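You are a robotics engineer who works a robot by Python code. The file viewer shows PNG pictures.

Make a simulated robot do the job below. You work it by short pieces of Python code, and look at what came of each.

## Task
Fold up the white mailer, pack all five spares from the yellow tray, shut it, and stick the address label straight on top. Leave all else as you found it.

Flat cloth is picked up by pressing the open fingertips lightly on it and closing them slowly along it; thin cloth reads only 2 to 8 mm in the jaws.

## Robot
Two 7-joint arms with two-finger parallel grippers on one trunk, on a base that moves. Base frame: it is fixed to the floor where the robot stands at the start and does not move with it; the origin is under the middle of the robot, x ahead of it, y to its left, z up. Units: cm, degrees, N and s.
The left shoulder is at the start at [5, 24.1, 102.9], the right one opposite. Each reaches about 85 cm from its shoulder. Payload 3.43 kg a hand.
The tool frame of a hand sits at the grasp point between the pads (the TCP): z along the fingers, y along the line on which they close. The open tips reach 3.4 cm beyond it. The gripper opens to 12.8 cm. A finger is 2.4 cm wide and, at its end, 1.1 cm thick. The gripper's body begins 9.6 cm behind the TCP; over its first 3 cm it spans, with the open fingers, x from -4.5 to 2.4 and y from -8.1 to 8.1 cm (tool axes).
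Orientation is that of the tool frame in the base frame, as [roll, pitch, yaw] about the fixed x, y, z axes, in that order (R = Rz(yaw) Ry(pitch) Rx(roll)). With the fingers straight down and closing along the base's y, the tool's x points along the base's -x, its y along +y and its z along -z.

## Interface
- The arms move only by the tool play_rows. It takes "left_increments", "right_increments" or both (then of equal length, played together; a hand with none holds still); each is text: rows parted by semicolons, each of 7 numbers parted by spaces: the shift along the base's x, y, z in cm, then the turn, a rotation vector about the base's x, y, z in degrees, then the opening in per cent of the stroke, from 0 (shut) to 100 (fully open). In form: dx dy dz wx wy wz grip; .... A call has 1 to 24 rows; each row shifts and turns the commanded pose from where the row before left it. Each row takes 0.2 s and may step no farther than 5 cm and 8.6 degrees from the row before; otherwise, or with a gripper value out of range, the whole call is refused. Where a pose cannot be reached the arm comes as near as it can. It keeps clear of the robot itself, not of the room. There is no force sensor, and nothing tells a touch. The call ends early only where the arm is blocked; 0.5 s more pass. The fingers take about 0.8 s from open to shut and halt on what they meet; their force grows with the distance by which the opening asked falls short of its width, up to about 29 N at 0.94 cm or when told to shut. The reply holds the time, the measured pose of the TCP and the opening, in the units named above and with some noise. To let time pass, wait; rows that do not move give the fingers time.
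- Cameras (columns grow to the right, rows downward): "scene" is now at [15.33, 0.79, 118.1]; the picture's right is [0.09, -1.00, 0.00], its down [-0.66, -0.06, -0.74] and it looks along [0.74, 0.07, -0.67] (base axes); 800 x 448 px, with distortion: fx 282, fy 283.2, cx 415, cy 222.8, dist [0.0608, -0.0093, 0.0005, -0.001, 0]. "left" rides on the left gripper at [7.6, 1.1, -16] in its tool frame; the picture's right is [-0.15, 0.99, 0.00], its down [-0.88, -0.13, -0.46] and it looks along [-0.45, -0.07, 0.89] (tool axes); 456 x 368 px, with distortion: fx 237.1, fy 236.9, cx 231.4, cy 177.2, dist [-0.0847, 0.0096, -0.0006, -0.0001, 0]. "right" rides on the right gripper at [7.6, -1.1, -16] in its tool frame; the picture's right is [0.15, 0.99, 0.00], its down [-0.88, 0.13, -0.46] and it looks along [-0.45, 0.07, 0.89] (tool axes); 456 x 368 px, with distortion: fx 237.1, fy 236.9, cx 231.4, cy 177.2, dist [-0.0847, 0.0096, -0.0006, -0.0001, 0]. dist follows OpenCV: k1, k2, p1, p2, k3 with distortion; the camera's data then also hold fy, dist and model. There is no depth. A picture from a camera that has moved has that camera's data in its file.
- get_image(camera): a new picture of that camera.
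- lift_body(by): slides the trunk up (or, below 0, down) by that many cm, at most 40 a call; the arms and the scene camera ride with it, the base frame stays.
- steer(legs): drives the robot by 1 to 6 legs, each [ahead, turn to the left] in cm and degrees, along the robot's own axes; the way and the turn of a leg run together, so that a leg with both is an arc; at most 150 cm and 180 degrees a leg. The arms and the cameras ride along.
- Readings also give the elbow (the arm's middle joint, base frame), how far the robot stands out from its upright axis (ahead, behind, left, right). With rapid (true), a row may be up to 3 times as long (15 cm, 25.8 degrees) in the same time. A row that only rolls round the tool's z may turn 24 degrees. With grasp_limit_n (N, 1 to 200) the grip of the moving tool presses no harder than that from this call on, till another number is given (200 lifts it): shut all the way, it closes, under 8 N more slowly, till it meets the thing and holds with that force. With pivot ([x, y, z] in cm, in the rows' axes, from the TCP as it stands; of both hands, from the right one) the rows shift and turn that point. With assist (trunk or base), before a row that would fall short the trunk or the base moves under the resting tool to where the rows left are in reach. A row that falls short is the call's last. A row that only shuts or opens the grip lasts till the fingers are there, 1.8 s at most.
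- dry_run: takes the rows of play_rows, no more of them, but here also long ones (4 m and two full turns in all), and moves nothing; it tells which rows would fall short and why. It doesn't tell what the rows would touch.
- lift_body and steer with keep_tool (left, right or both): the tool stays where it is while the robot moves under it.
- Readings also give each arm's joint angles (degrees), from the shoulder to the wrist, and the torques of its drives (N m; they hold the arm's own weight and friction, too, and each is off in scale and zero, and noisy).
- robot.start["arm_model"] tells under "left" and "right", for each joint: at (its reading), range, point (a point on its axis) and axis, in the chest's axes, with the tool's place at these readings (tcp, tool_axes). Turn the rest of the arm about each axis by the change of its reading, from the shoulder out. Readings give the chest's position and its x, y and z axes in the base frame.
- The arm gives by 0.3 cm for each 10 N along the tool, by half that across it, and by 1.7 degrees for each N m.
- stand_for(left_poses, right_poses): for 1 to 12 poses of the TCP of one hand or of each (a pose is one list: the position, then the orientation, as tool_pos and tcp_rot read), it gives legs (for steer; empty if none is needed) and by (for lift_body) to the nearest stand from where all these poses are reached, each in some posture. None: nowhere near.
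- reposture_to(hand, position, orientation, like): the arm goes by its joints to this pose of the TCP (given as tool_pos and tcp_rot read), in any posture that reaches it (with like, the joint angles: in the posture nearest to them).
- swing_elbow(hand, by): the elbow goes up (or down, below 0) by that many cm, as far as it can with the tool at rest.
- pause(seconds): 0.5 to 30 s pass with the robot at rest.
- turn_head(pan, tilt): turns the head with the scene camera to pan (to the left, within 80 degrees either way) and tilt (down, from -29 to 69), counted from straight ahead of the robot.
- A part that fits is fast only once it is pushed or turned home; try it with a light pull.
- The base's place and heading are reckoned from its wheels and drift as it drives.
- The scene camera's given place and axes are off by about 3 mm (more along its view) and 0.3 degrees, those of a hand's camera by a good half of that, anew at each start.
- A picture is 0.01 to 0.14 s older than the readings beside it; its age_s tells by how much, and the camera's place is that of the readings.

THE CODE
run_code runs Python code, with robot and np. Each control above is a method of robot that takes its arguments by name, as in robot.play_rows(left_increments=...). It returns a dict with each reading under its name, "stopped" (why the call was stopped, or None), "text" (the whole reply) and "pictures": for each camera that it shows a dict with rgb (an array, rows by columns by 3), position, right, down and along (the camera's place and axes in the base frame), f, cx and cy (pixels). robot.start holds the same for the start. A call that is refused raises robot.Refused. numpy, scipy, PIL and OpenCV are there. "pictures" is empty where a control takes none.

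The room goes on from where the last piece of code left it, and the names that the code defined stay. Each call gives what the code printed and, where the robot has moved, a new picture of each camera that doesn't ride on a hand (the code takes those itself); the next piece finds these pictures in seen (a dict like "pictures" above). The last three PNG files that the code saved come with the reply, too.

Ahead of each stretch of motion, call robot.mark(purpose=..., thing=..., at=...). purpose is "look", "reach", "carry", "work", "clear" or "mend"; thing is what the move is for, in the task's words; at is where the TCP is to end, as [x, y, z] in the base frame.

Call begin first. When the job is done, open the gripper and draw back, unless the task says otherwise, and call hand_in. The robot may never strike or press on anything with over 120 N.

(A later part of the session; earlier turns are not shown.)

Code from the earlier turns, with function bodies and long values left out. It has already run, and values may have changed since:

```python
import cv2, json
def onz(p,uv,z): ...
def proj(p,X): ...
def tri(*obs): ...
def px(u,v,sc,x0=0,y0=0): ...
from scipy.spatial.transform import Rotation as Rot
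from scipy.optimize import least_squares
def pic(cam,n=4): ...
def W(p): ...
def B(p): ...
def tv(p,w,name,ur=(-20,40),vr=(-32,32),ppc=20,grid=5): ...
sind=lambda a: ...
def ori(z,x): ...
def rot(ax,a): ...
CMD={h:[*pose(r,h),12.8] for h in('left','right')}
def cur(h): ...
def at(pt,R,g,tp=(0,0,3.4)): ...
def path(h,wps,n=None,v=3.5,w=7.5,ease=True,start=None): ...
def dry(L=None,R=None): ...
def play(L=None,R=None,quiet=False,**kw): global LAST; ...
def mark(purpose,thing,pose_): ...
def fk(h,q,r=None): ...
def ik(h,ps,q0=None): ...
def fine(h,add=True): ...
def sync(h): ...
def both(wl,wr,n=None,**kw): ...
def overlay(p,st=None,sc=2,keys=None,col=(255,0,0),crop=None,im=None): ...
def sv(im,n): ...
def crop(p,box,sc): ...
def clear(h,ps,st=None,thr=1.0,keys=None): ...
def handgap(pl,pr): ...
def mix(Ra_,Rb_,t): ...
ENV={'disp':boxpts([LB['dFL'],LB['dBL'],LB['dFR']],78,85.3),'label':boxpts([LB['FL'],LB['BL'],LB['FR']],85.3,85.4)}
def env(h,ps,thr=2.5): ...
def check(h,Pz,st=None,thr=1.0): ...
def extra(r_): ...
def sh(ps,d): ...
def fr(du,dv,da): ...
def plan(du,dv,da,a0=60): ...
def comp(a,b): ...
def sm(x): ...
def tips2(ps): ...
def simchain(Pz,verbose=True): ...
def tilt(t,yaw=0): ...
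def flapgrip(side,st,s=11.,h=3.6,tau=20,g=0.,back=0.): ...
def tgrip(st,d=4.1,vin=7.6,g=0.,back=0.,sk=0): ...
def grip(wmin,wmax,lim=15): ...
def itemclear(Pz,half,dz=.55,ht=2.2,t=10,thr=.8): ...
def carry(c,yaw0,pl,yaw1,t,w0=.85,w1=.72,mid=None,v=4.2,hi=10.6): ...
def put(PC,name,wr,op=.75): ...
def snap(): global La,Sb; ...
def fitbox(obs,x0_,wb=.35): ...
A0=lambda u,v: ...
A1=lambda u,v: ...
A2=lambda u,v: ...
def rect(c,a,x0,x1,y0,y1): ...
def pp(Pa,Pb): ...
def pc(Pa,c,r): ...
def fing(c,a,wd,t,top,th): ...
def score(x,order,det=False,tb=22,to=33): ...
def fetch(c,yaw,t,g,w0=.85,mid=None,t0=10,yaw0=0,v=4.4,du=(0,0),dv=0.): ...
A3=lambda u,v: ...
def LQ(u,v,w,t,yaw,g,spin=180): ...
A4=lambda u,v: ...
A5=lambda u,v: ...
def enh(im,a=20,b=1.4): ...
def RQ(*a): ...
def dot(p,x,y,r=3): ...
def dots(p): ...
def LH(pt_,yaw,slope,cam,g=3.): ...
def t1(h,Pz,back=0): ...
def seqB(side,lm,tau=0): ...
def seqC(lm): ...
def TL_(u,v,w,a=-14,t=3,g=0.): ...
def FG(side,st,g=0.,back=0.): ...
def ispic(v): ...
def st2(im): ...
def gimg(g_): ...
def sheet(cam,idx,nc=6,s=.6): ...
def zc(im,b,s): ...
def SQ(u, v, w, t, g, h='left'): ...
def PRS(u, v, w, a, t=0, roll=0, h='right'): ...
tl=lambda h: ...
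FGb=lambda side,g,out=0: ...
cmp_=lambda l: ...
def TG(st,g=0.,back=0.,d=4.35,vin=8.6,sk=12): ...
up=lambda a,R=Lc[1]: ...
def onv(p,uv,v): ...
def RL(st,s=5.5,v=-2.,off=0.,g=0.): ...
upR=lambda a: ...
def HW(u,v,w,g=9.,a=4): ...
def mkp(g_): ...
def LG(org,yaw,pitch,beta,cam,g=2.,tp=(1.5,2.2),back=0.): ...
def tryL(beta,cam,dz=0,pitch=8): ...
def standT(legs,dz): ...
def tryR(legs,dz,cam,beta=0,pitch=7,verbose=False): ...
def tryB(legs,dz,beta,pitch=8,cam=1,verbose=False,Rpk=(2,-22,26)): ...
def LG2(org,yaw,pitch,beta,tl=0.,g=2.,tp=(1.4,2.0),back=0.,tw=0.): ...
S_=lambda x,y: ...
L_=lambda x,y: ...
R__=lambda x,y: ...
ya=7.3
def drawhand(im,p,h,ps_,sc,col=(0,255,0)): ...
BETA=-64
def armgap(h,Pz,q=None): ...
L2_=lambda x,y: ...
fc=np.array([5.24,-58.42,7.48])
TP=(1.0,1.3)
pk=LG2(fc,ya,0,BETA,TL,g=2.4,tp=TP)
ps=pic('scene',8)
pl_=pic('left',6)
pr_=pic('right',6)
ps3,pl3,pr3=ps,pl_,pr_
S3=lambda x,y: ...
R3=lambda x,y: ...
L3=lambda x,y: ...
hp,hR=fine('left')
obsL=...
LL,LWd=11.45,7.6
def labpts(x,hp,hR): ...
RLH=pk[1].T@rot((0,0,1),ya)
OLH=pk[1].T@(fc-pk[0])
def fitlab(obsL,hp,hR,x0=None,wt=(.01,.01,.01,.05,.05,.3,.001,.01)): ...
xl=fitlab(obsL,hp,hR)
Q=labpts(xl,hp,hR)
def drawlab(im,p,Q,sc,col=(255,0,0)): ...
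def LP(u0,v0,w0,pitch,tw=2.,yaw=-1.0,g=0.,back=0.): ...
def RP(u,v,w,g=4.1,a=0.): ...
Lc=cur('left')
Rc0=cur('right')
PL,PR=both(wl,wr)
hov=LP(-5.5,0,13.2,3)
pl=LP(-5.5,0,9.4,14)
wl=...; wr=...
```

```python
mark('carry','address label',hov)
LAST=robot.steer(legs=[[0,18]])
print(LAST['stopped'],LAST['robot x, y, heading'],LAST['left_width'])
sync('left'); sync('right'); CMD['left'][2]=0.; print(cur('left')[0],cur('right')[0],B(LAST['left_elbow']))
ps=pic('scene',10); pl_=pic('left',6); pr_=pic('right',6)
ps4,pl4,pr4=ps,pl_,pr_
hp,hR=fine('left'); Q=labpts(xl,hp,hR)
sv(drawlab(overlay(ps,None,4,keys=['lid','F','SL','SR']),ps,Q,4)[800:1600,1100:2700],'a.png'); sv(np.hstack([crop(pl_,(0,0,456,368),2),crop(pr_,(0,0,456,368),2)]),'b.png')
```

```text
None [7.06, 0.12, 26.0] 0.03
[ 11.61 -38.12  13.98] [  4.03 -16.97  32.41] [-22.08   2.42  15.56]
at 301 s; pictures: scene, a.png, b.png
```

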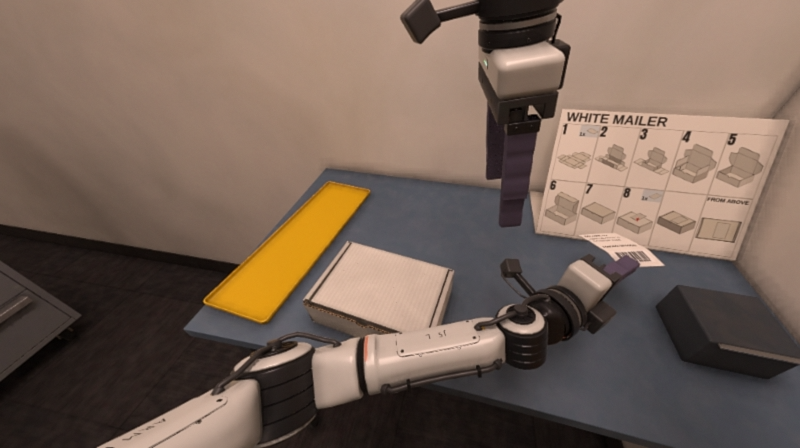

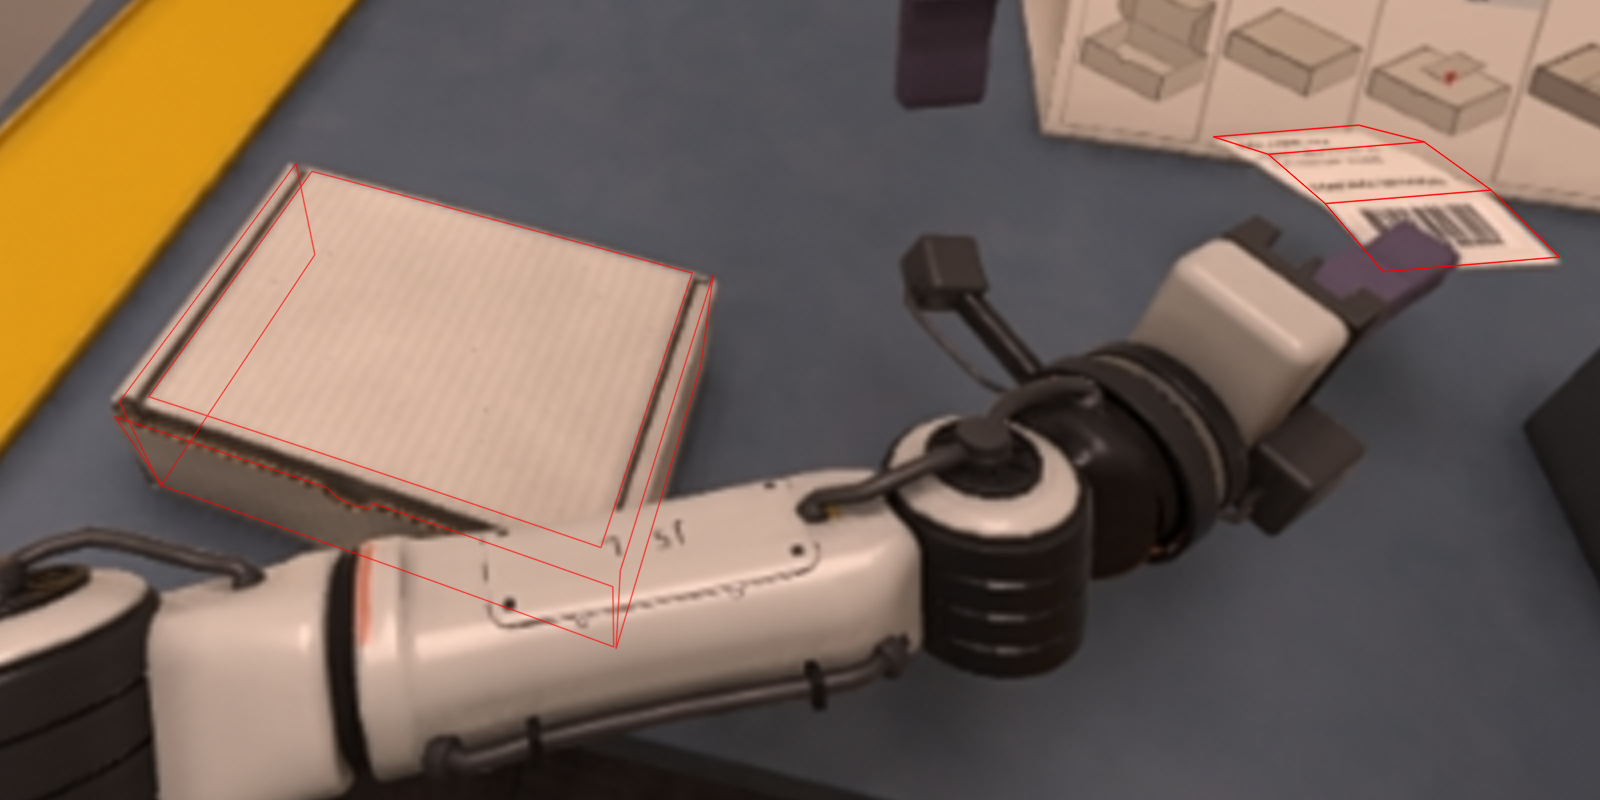

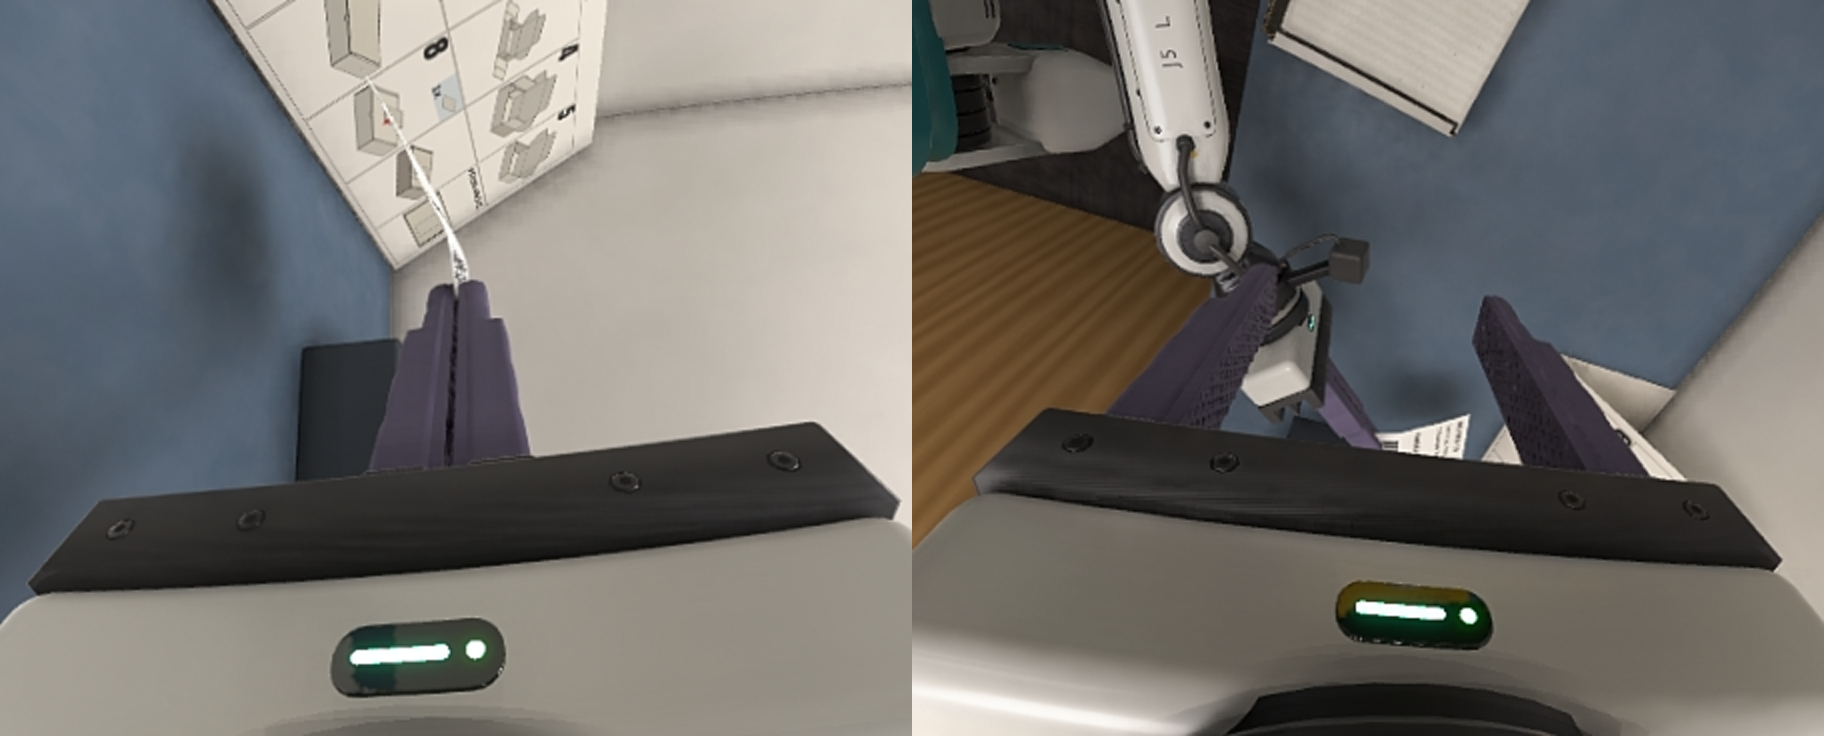

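```python
hov=LP(-5.5,0,12.9,3,tw=3)
Lc=cur('left'); Rc0=cur('right')
wl=[at((6,-26,17),mix(Lc[1],hov[1],.35),0.),at((-3.8,-3,16.4),mix(Lc[1],hov[1],.92),0.),at((-4.5,1.1,14.6),hov[1],0.),hov]
wr=[at((5.5,-9,28.5),mix(Rc0[1],RP(0,0,0)[1],.62),6.),RP(5.5,-1,17)]
PL,PR=both(wl,wr,n=17)
print(len(PL),[handgap(a,b) for a,b in zip(PL,PR)]); check('left',PL,thr=2.0); print(armgap('left',PL))
print([round(float(min(v[2] for v in labpts(xl,p_[0],p_[1]).values())),1) for p_ in PL])
o=dry(PL,PR)
```

```text
17 [8.5, 6.4, 5.2, 4.6, 4.2, 4.2, 5.3, 7.1, 9.1, 10.3, 10.5, 10.0, 9.4, 8.9, 8.4, 8.2, 8.2]
([3.2, 3.7, 4.4, 5.1, 5.6, 6.0, 6.2, 6.4, 6.7, 6.9, 7.1, 7.3, 7.9, 9.0, 10.6, 11.4, 10.8], array([ 41.,  68., -71., 100.,  -6.,  48., -26.]), array([-42.,  33.,  27.]))
[11.4, 12.2, 13.0, 13.6, 14.1, 14.2, 14.2, 14.2, 14.1, 14.1, 14.0, 13.9, 13.7, 13.6, 13.1, 11.6, 10.0]
every row is in reach
at 301 s; pictures: scene
```

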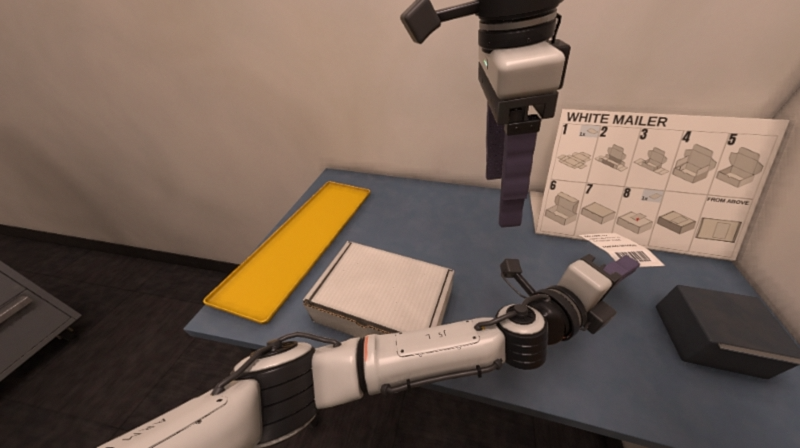

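```python
mark('carry','address label',pl)
play(PL,PR)
ps=pic('scene',10); pl_=pic('left',6); pr_=pic('right',6)
ps5,pl5,pr5=ps,pl_,pr_
hp,hR=fine('left'); Q=labpts(xl,hp,hR); print({k:v.round(1) for k,v in Q.items()})
sv(drawlab(overlay(ps,None,6,keys=['lid']),ps,Q,6)[1300:2300,1650:2950],'a.png')
sv(drawlab(overlay(pr_,None,4,keys=['lid']),pr_,Q,4)[0:1000,300:1600],'b.png')
sv(drawlab(overlay(pl_,None,4,keys=['lid']),pl_,Q,4)[0:1000,100:1300],'c.png')
```

```text
left tcp [-5.75  4.36 13.07] err [ 0.15  0.   -0.08] rot err [-0.11 -0.03  0.03] w 0.03 q [39.8, 67.5, -69.8, 99.9, -6.8, 47.7, -26.3] tau [8.32, 6.4, 6.27, 2.35, 0.5, 0.36, 0.22]
right tcp [ 5.42 -0.68 20.29] err [-0.08  0.32 -0.11] rot err [-0.1   0.1  -0.01] w 4.49 q [100.0, -10.1, -93.4, 48.3, -79.2, 92.8, -107.7] tau [14.58, 1.6, 4.43, -1.12, 0.0, 0.03, -0.03]
{'FL': array([-5.4,  3.4, 12.7]), 'FR': array([-5.4, -4.2, 12.9]), 'HL': array([-1.6,  3.4, 12.7]), 'HR': array([-1.6, -4.2, 12.9]), 'GL': array([ 2.2,  3.4, 11.9]), 'GR': array([ 2.2, -4.2, 12.2]), 'BL': array([5.4, 3.3, 9.9]), 'BR': array([ 5.4, -4.3, 10.1])}
at 306 s; pictures: scene, a.png, b.png, c.png
```

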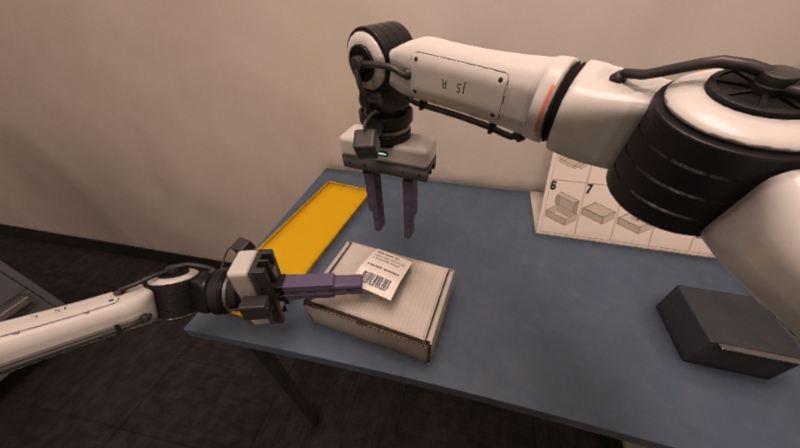

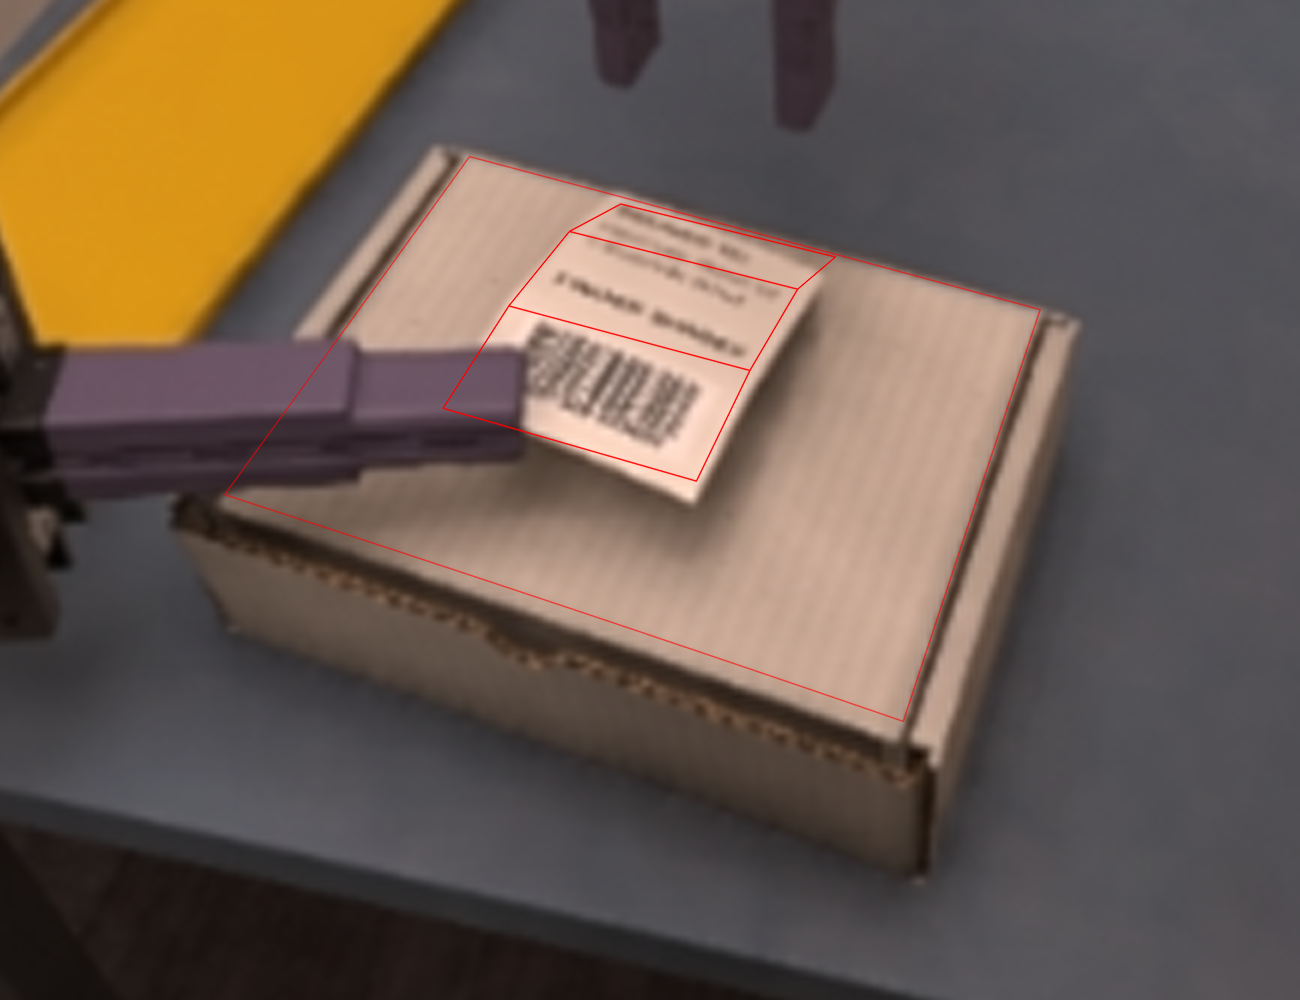

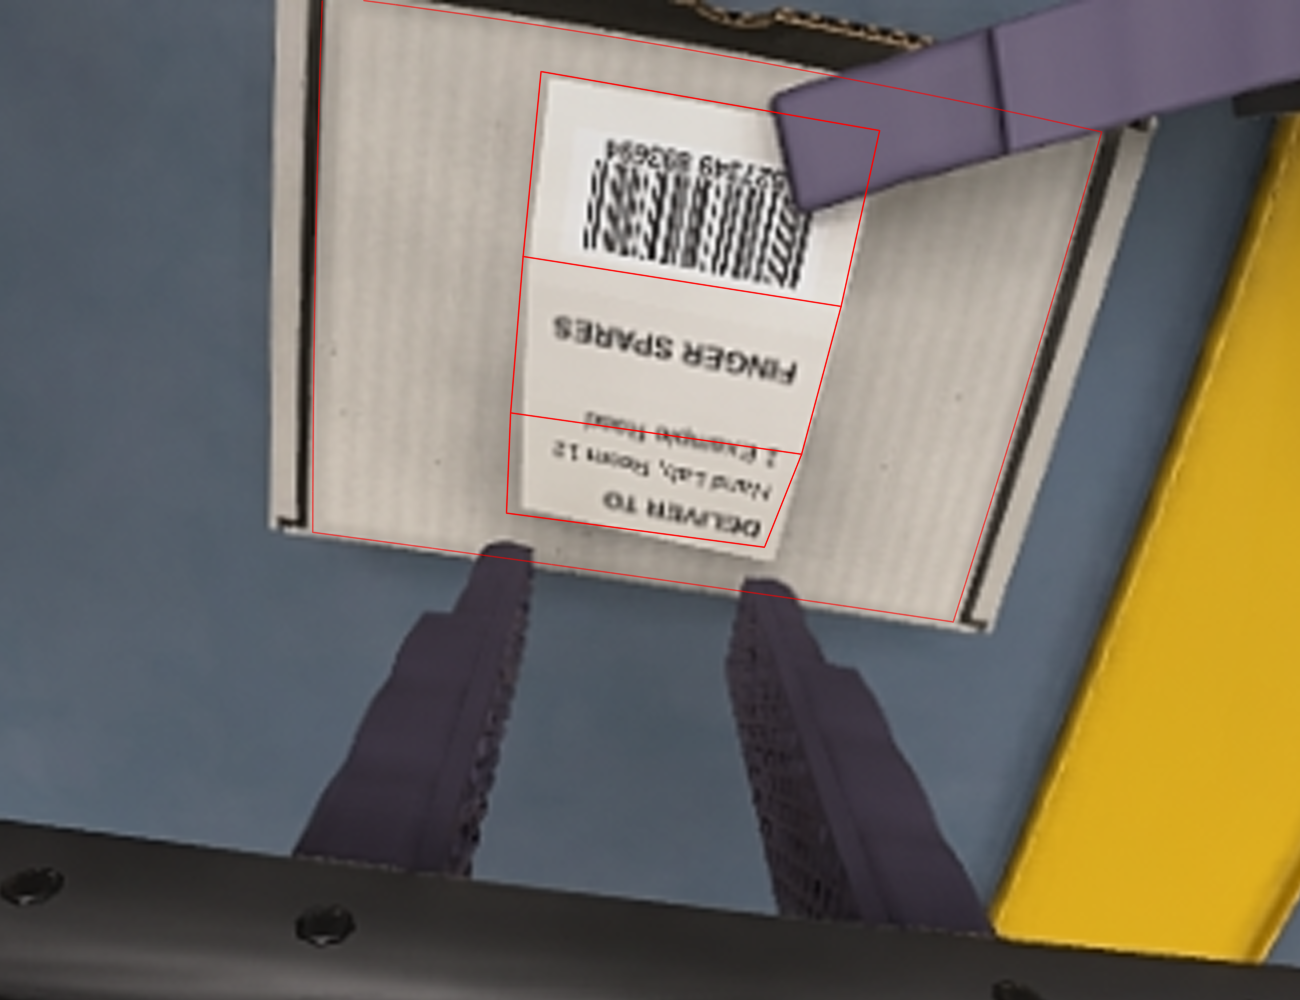

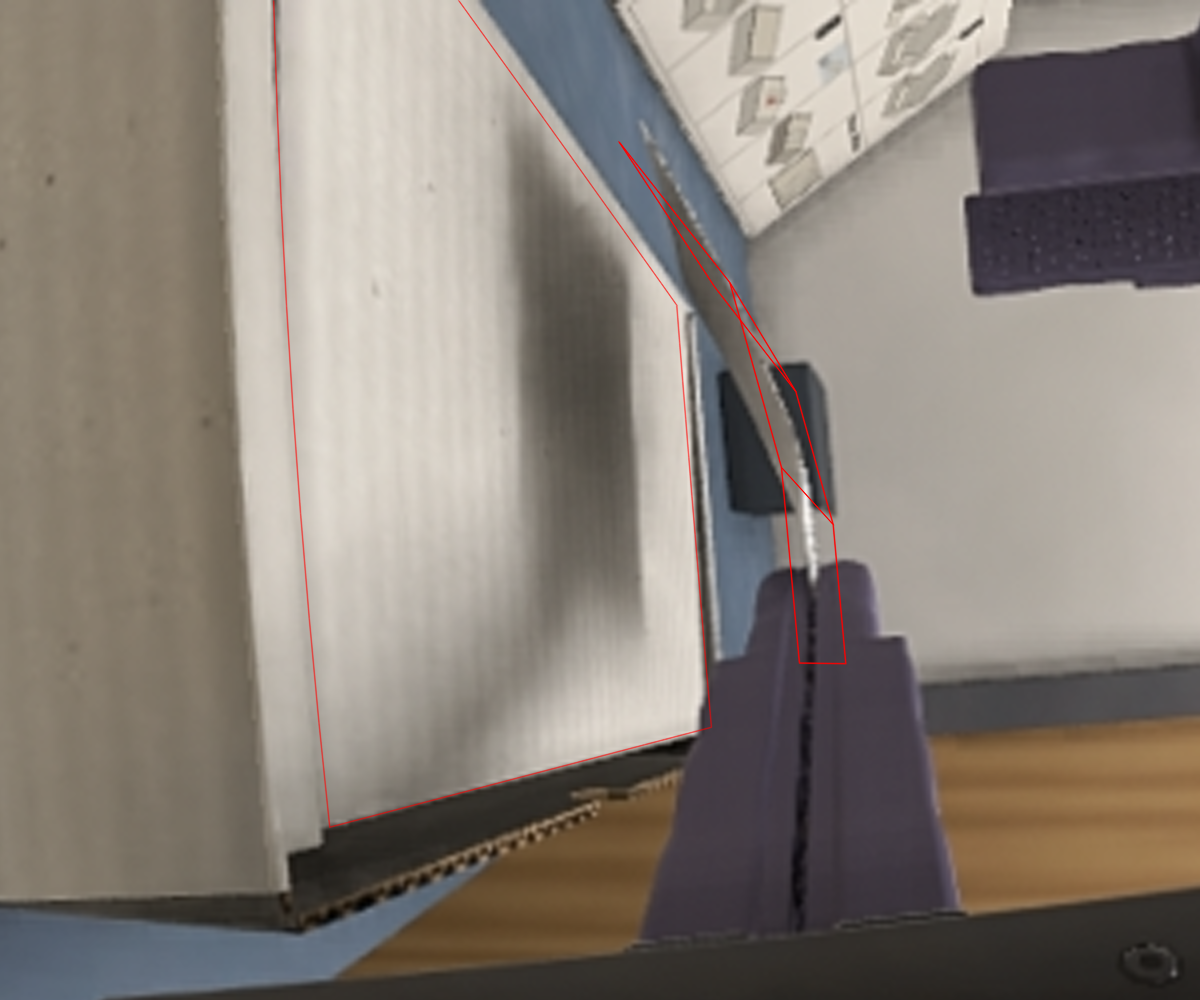

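```python
def enhc(p,box,sc,lo,hi):
    im=crop(p,box,sc).astype(float).mean(2); return np.clip((im-lo)/(hi-lo)*255,0,255).astype(np.uint8)
sv(enhc(ps5,(340,235,430,310),14,110,225),'a.png'); sv(enhc(pr5,(130,0,380,170),6,120,235),'b.png')
```

```text
at 306 s; pictures: a.png, b.png
```

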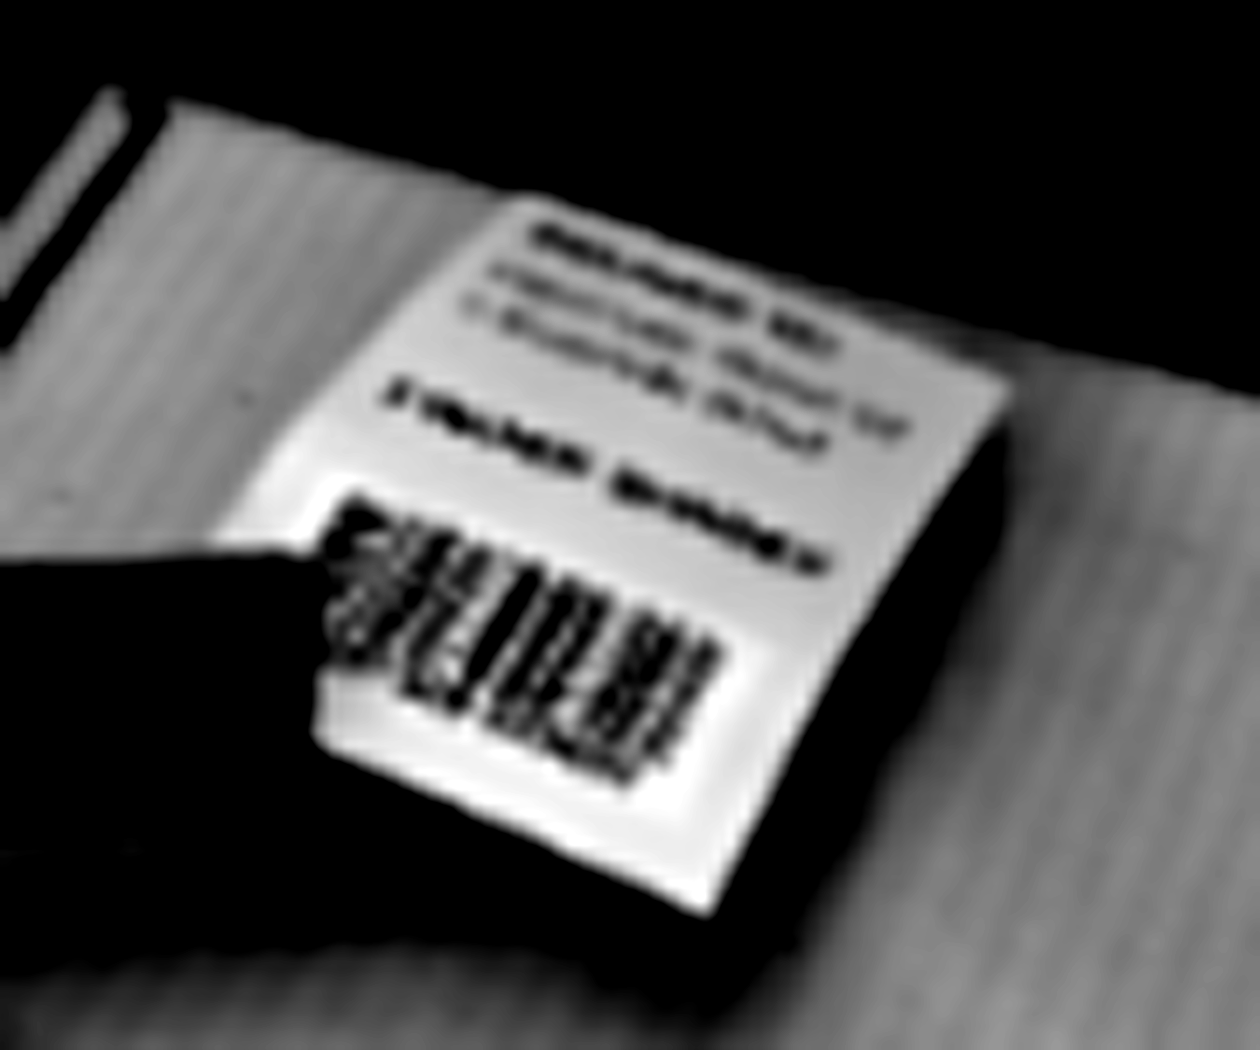

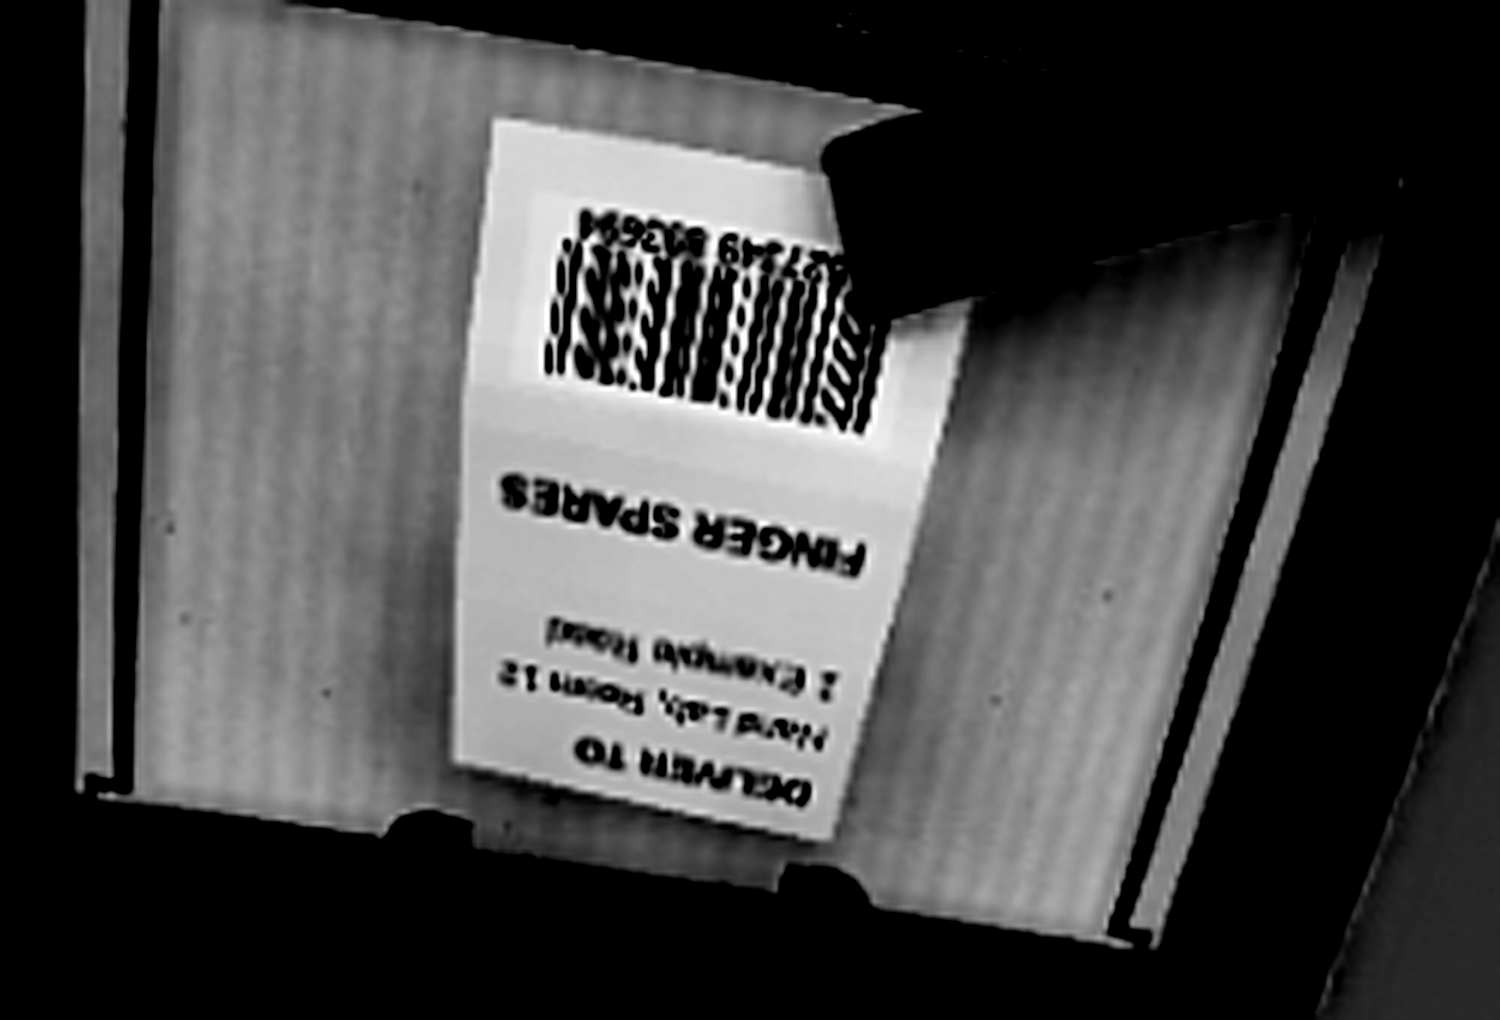

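```python
S5=lambda x,y:(ps5,px(x,y,14,340,235)); R5=lambda x,y:(pr5,px(x,y,6,130,0)); L5=lambda x,y:(pl5,px(x,y,4,25,0))
Z={}
for k,o_ in dict(FR=[S5(710,922),R5(492,116)],BR=[S5(1020,387),R5(452,762)],BL=[S5(527,190),R5(832,843),L5(642,120)],spk1=[S5(245,398),R5(1108,596)]).items():
    X_,e_=tri(*o_); Z[k]=B(X_); print(k,Z[k],e_)
print('yaw right edge',np.degrees(np.arctan2(*(Z['BR']-Z['FR'])[[1,0]])),'far edge',Z['BL']-Z['BR'])
for nm,uv in dict(lidBR=(135,792),lidBL=(1108,930),lidR=(160,10),lidF1=(290,2),lidF2=(915,110),back1=(200,808),back2=(1050,935)).items(): print(nm,B(onz(pr5,px(*uv,6,130,0),78+7.5)).round(2))
im=crop(pr5,(130,0,380,170),6).astype(float).mean(2)
for col0,col1 in(((505,130),(470,755)),):
    prof=[im[int(y)-1:int(y)+2,int(x)-2:int(x)+12].mean() for x,y in np.linspace(col0,col1,60)]; print(np.round(prof).astype(int))
sv(enhc(pr5,(195,10,305,150),8,195,225),'a.png')
```

```text
FR [-5.42 -4.12 11.84] [0.02, 0.02]
BR [ 5.55 -3.93  8.88] [0.01, 0.01]
BL [ 5.58  3.58 10.4 ] [0.13, 0.08, 0.07]
spk1 [ 0.49  6.44 10.68] [1.07, 1.07]
yaw right edge 1.0124109960157224 far edge [0.03 7.5  1.52]
lidBR [  7.53 -10.71   7.5 ]
lidBL [ 7.57 10.8   7.5 ]
lidR [ -6.86 -10.51   7.5 ]
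lidF1 [-7.25 -8.24  7.5 ]
lidF2 [-7.16  2.89  7.5 ]
back1 [ 7.7  -9.31  7.5 ]
back2 [7.89 9.53 7.5 ]
[218 217 216 216 215 215 215 215 216 214 213 213 213 213 214 214 215 216
 216 216 216 214 213 213 210 207 206 206 205 201 201 201 203 205 206 204
 203 203 203 204 203 203 203 202 203 201 201 200 199 200 199 199 199 200
 200 200 200 199 199 201]
at 306 s; pictures: a.png
```

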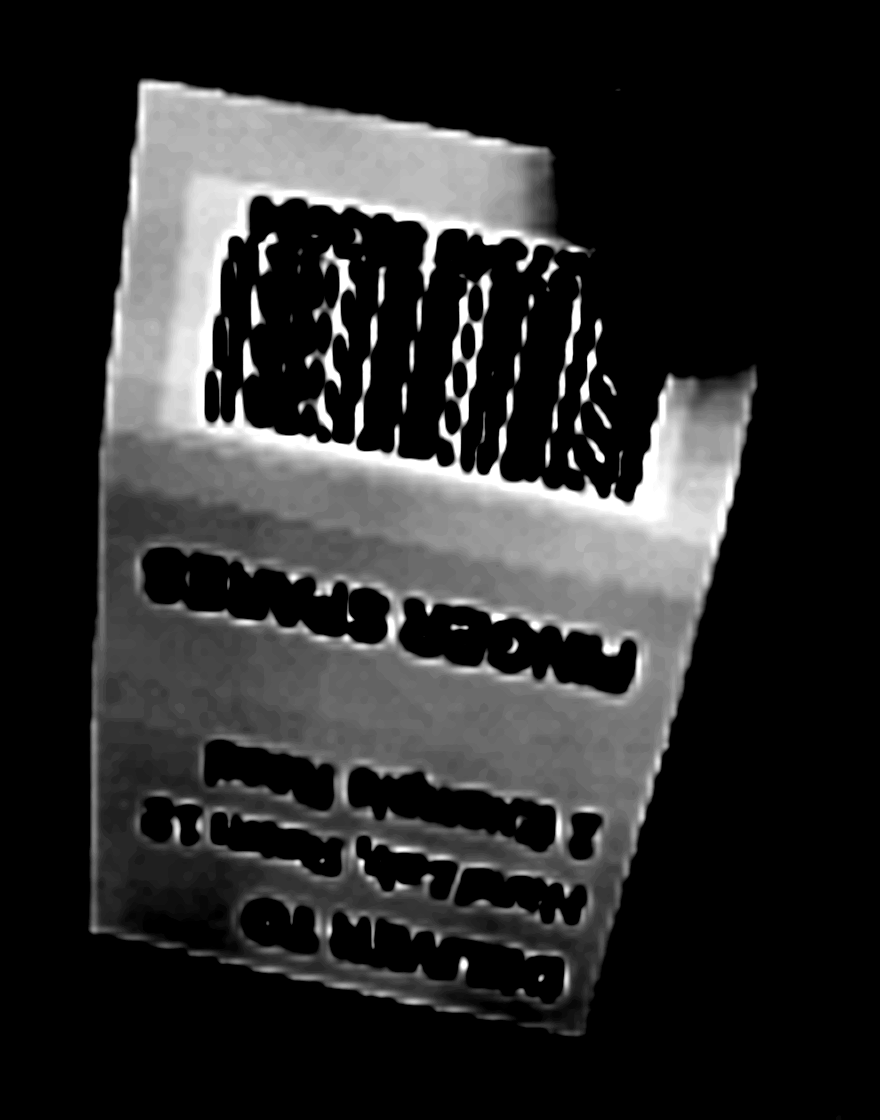

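```python
YW=-1.3
pl=LP(-5.5,0.1,9.6,13,tw=0,yaw=YW)
wl=[LP(-5.3,0.1,11.4,3,tw=0,yaw=YW),LP(-5.3,0.1,10.5,7,tw=0,yaw=YW),pl]
PL=path('left',wl,n=8); PR=path('right',[RP(4.3,-.3,10.3)],n=8)
print(clear('left',pl,thr=1.6),[handgap(a,b) for a,b in zip(PL,PR)]); o=dry(PL,PR)
if 'short' not in o['text']:
    mark('carry','address label',pl)
    play(PL,PR)
    ps=pic('scene',10); pl_=pic('left',6); pr_=pic('right',6); ps6,pl6,pr6=ps,pl_,pr_
    tauR0=np.array(LAST['right_joint torques'])
    sv(crop(ps,(300,225,460,345),8),'a.png'); sv(crop(pr_,(60,0,420,240),4),'b.png'); sv(crop(pl_,(100,0,330,220),5),'c.png')
```

```text
{'f-:F': 1.18, 'f+:lid': 1.51, 'f-:lid': 0.37, 'f-:T': 0.7, 'f-:eFL': 1.3, 'f-:SL': 1.0, 'f-:PL': 0.93, 'f-:IL': 1.05, 'f-:DL': 1.36} [8.1, 7.8, 7.4, 7.1, 6.8, 6.5, 6.3, 6.3]
every row is in reach
left tcp [-5.83  4.48  9.7 ] err [ 0.04  0.01 -0.01] rot err [0.22 0.03 0.26] w 0.03 q [40.1, 65.1, -73.1, 95.5, -7.7, 48.9, -18.5] tau [8.08, 6.15, 6.07, 2.07, 0.51, 0.48, 0.16]
right tcp [ 4.2  -0.07 13.88] err [-0.1   0.23  0.18] rot err [-0.2  -0.    0.09] w 4.12 q [93.9, -10.0, -96.7, 52.0, -82.4, 86.7, -104.6] tau [14.29, 0.77, 4.81, -0.93, -0.08, -0.07, 0.02]
at 308 s; pictures: scene, a.png, b.png, c.png
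```

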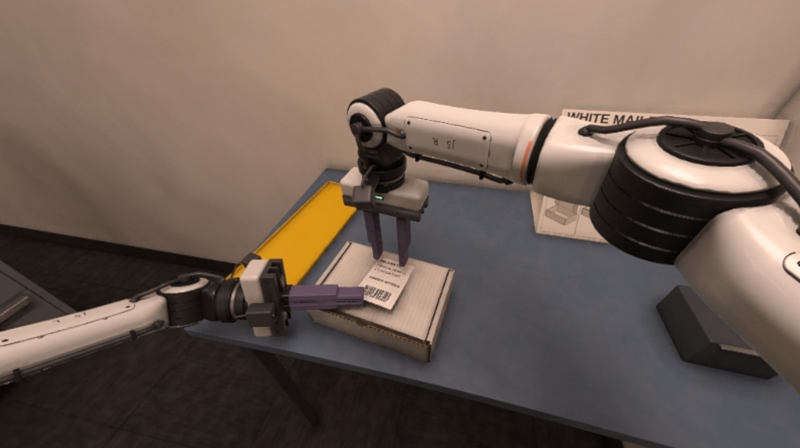

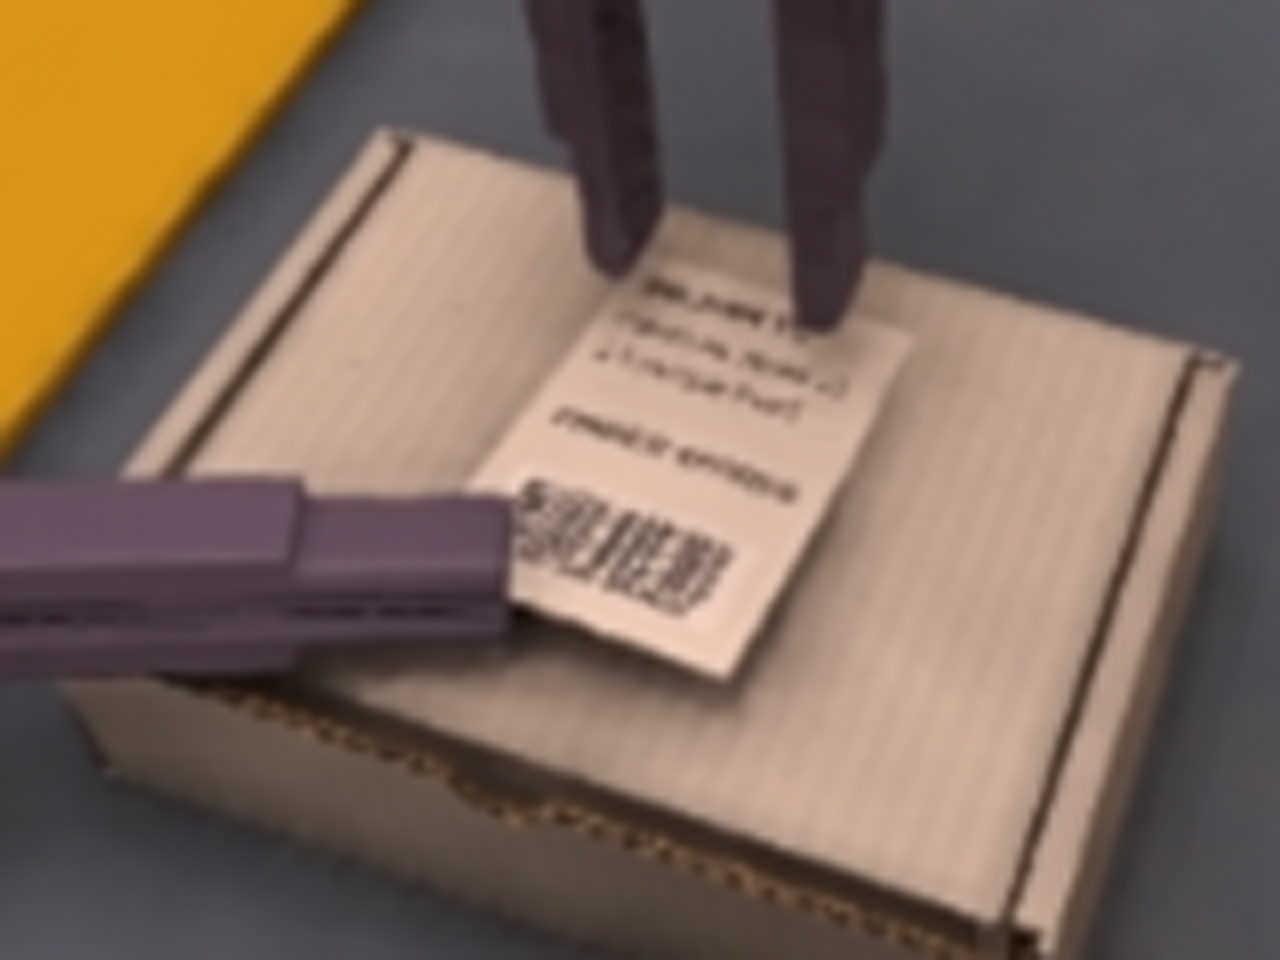

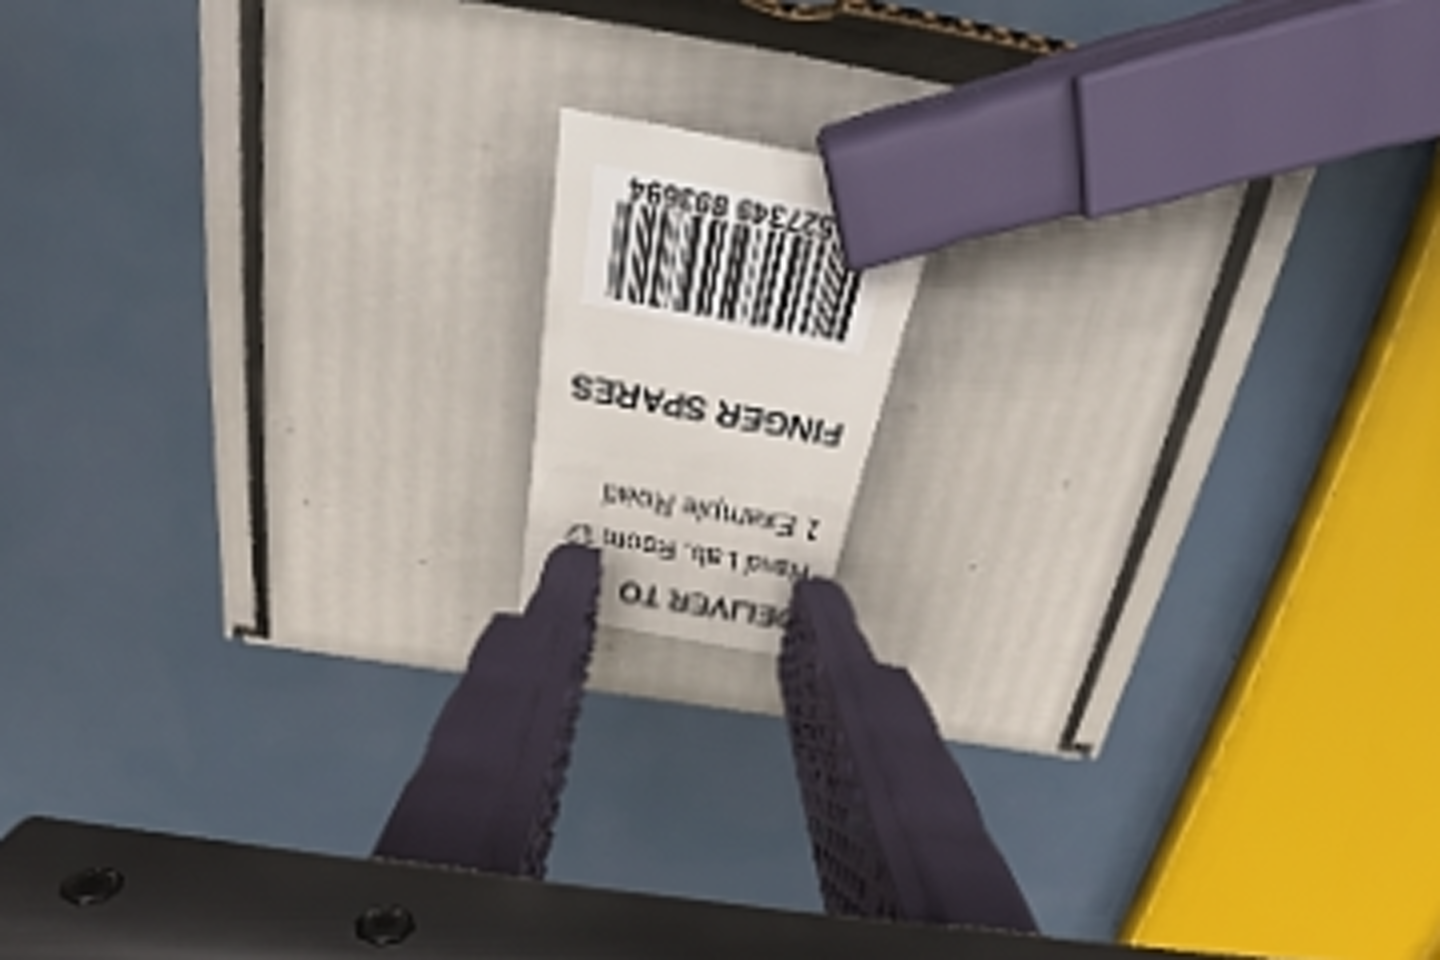

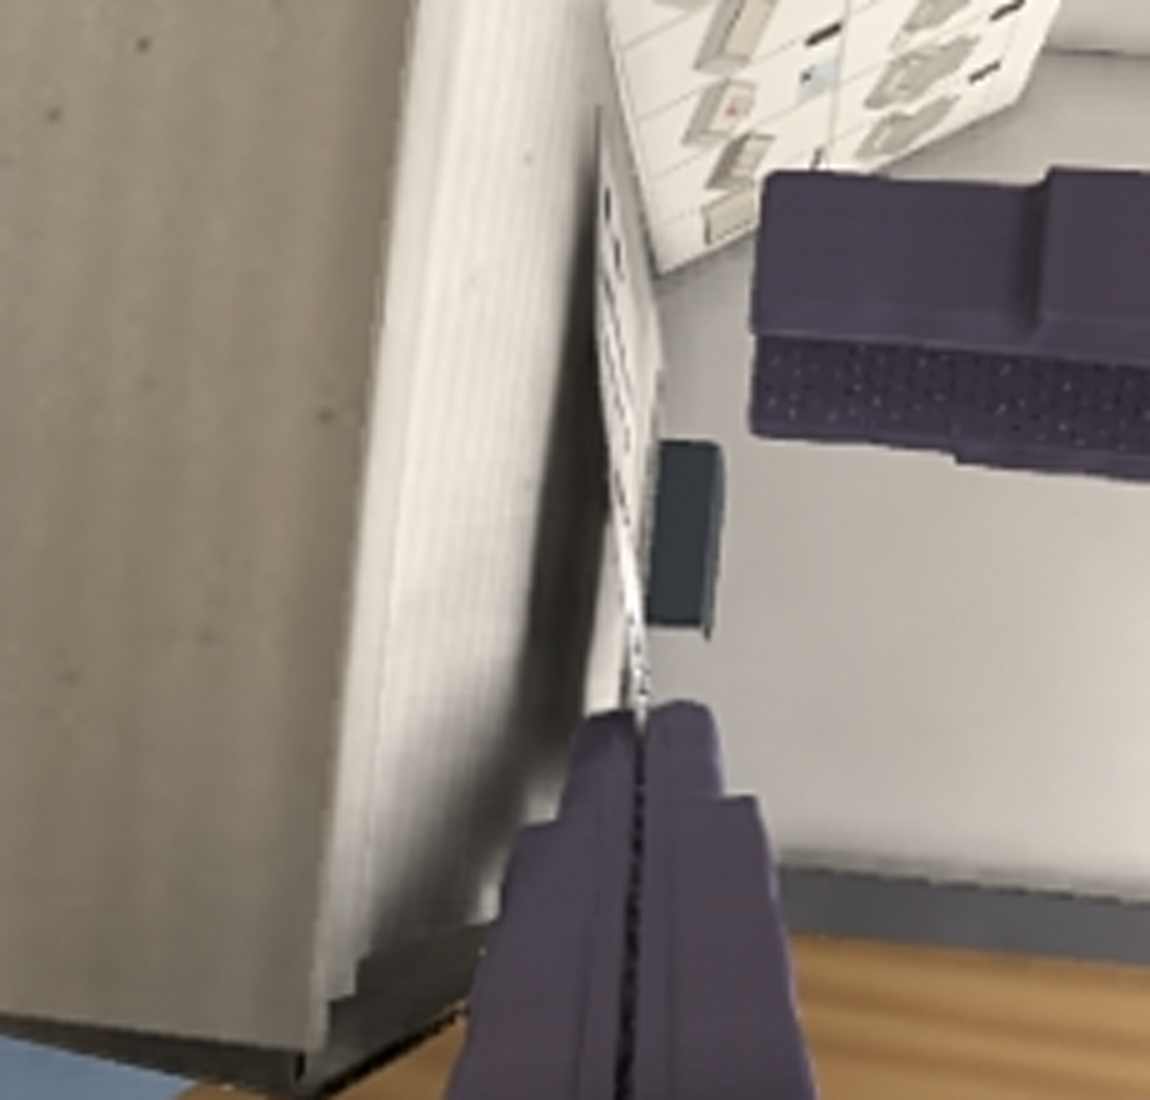

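```python
S6=lambda x,y:(ps6,px(x,y,8,300,225)); R6=lambda x,y:(pr6,px(x,y,4,60,0))
FRp=B(tri(S6(727,683),R6(560,107))[0]); print('FR',FRp)
top=lambda o_,w:B(onz(*o_,78+w))
e1,e2=top(R6(603,627),7.6),top(R6(777,652),7.6); print('far edge',e1,e2,np.degrees(np.arctan2(-(e2-e1)[0],(e2-e1)[1])))
r1=top(R6(521,605),7.65); print('right edge',r1,np.degrees(np.arctan2((r1-FRp)[1],(r1-FRp)[0])))
print('left edge',top(R6(838,572),7.8),top(R6(924,262),9.0),'BR scene',top(S6(917,335),7.6))
a,b=top(R6(270,648),7.5),top(R6(1050,750),7.5); print('lid back',a,b,np.degrees(np.arctan2(-(b-a)[0],(b-a)[1])))
a,b=top(R6(465,2),7.6),top(R6(950,85),7.6); print('lid front',a,b,np.degrees(np.arctan2(-(b-a)[0],(b-a)[1])))
print(fine('right')[0],cur('right')[0])
tv(pr6,7.6,'a.png',ur=(-10,10),vr=(-14,14),ppc=40,grid=2)
```

```text
FR [-5.49 -4.05  9.12]
far edge [ 5.87 -2.11  7.6 ] [5.9  2.44 7.6 ] -0.40873196682448837
right edge [ 5.55 -4.23  7.65] -0.9769845322281648
left edge [3.47 3.49 7.8 ] [-3.77  3.58  9.  ] BR scene [ 5.65 -4.25  7.6 ]
lid back [  7.77 -10.8    7.5 ] [ 7.73 10.56  7.5 ] 0.1116475835033675
lid front [-7.26 -6.39  7.6 ] [-7.24  3.62  7.6 ] -0.10363268921513238
[ 4.2  -0.09 13.74] [ 4.3 -0.3 13.7]
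at 308 s; pictures: a.png
```

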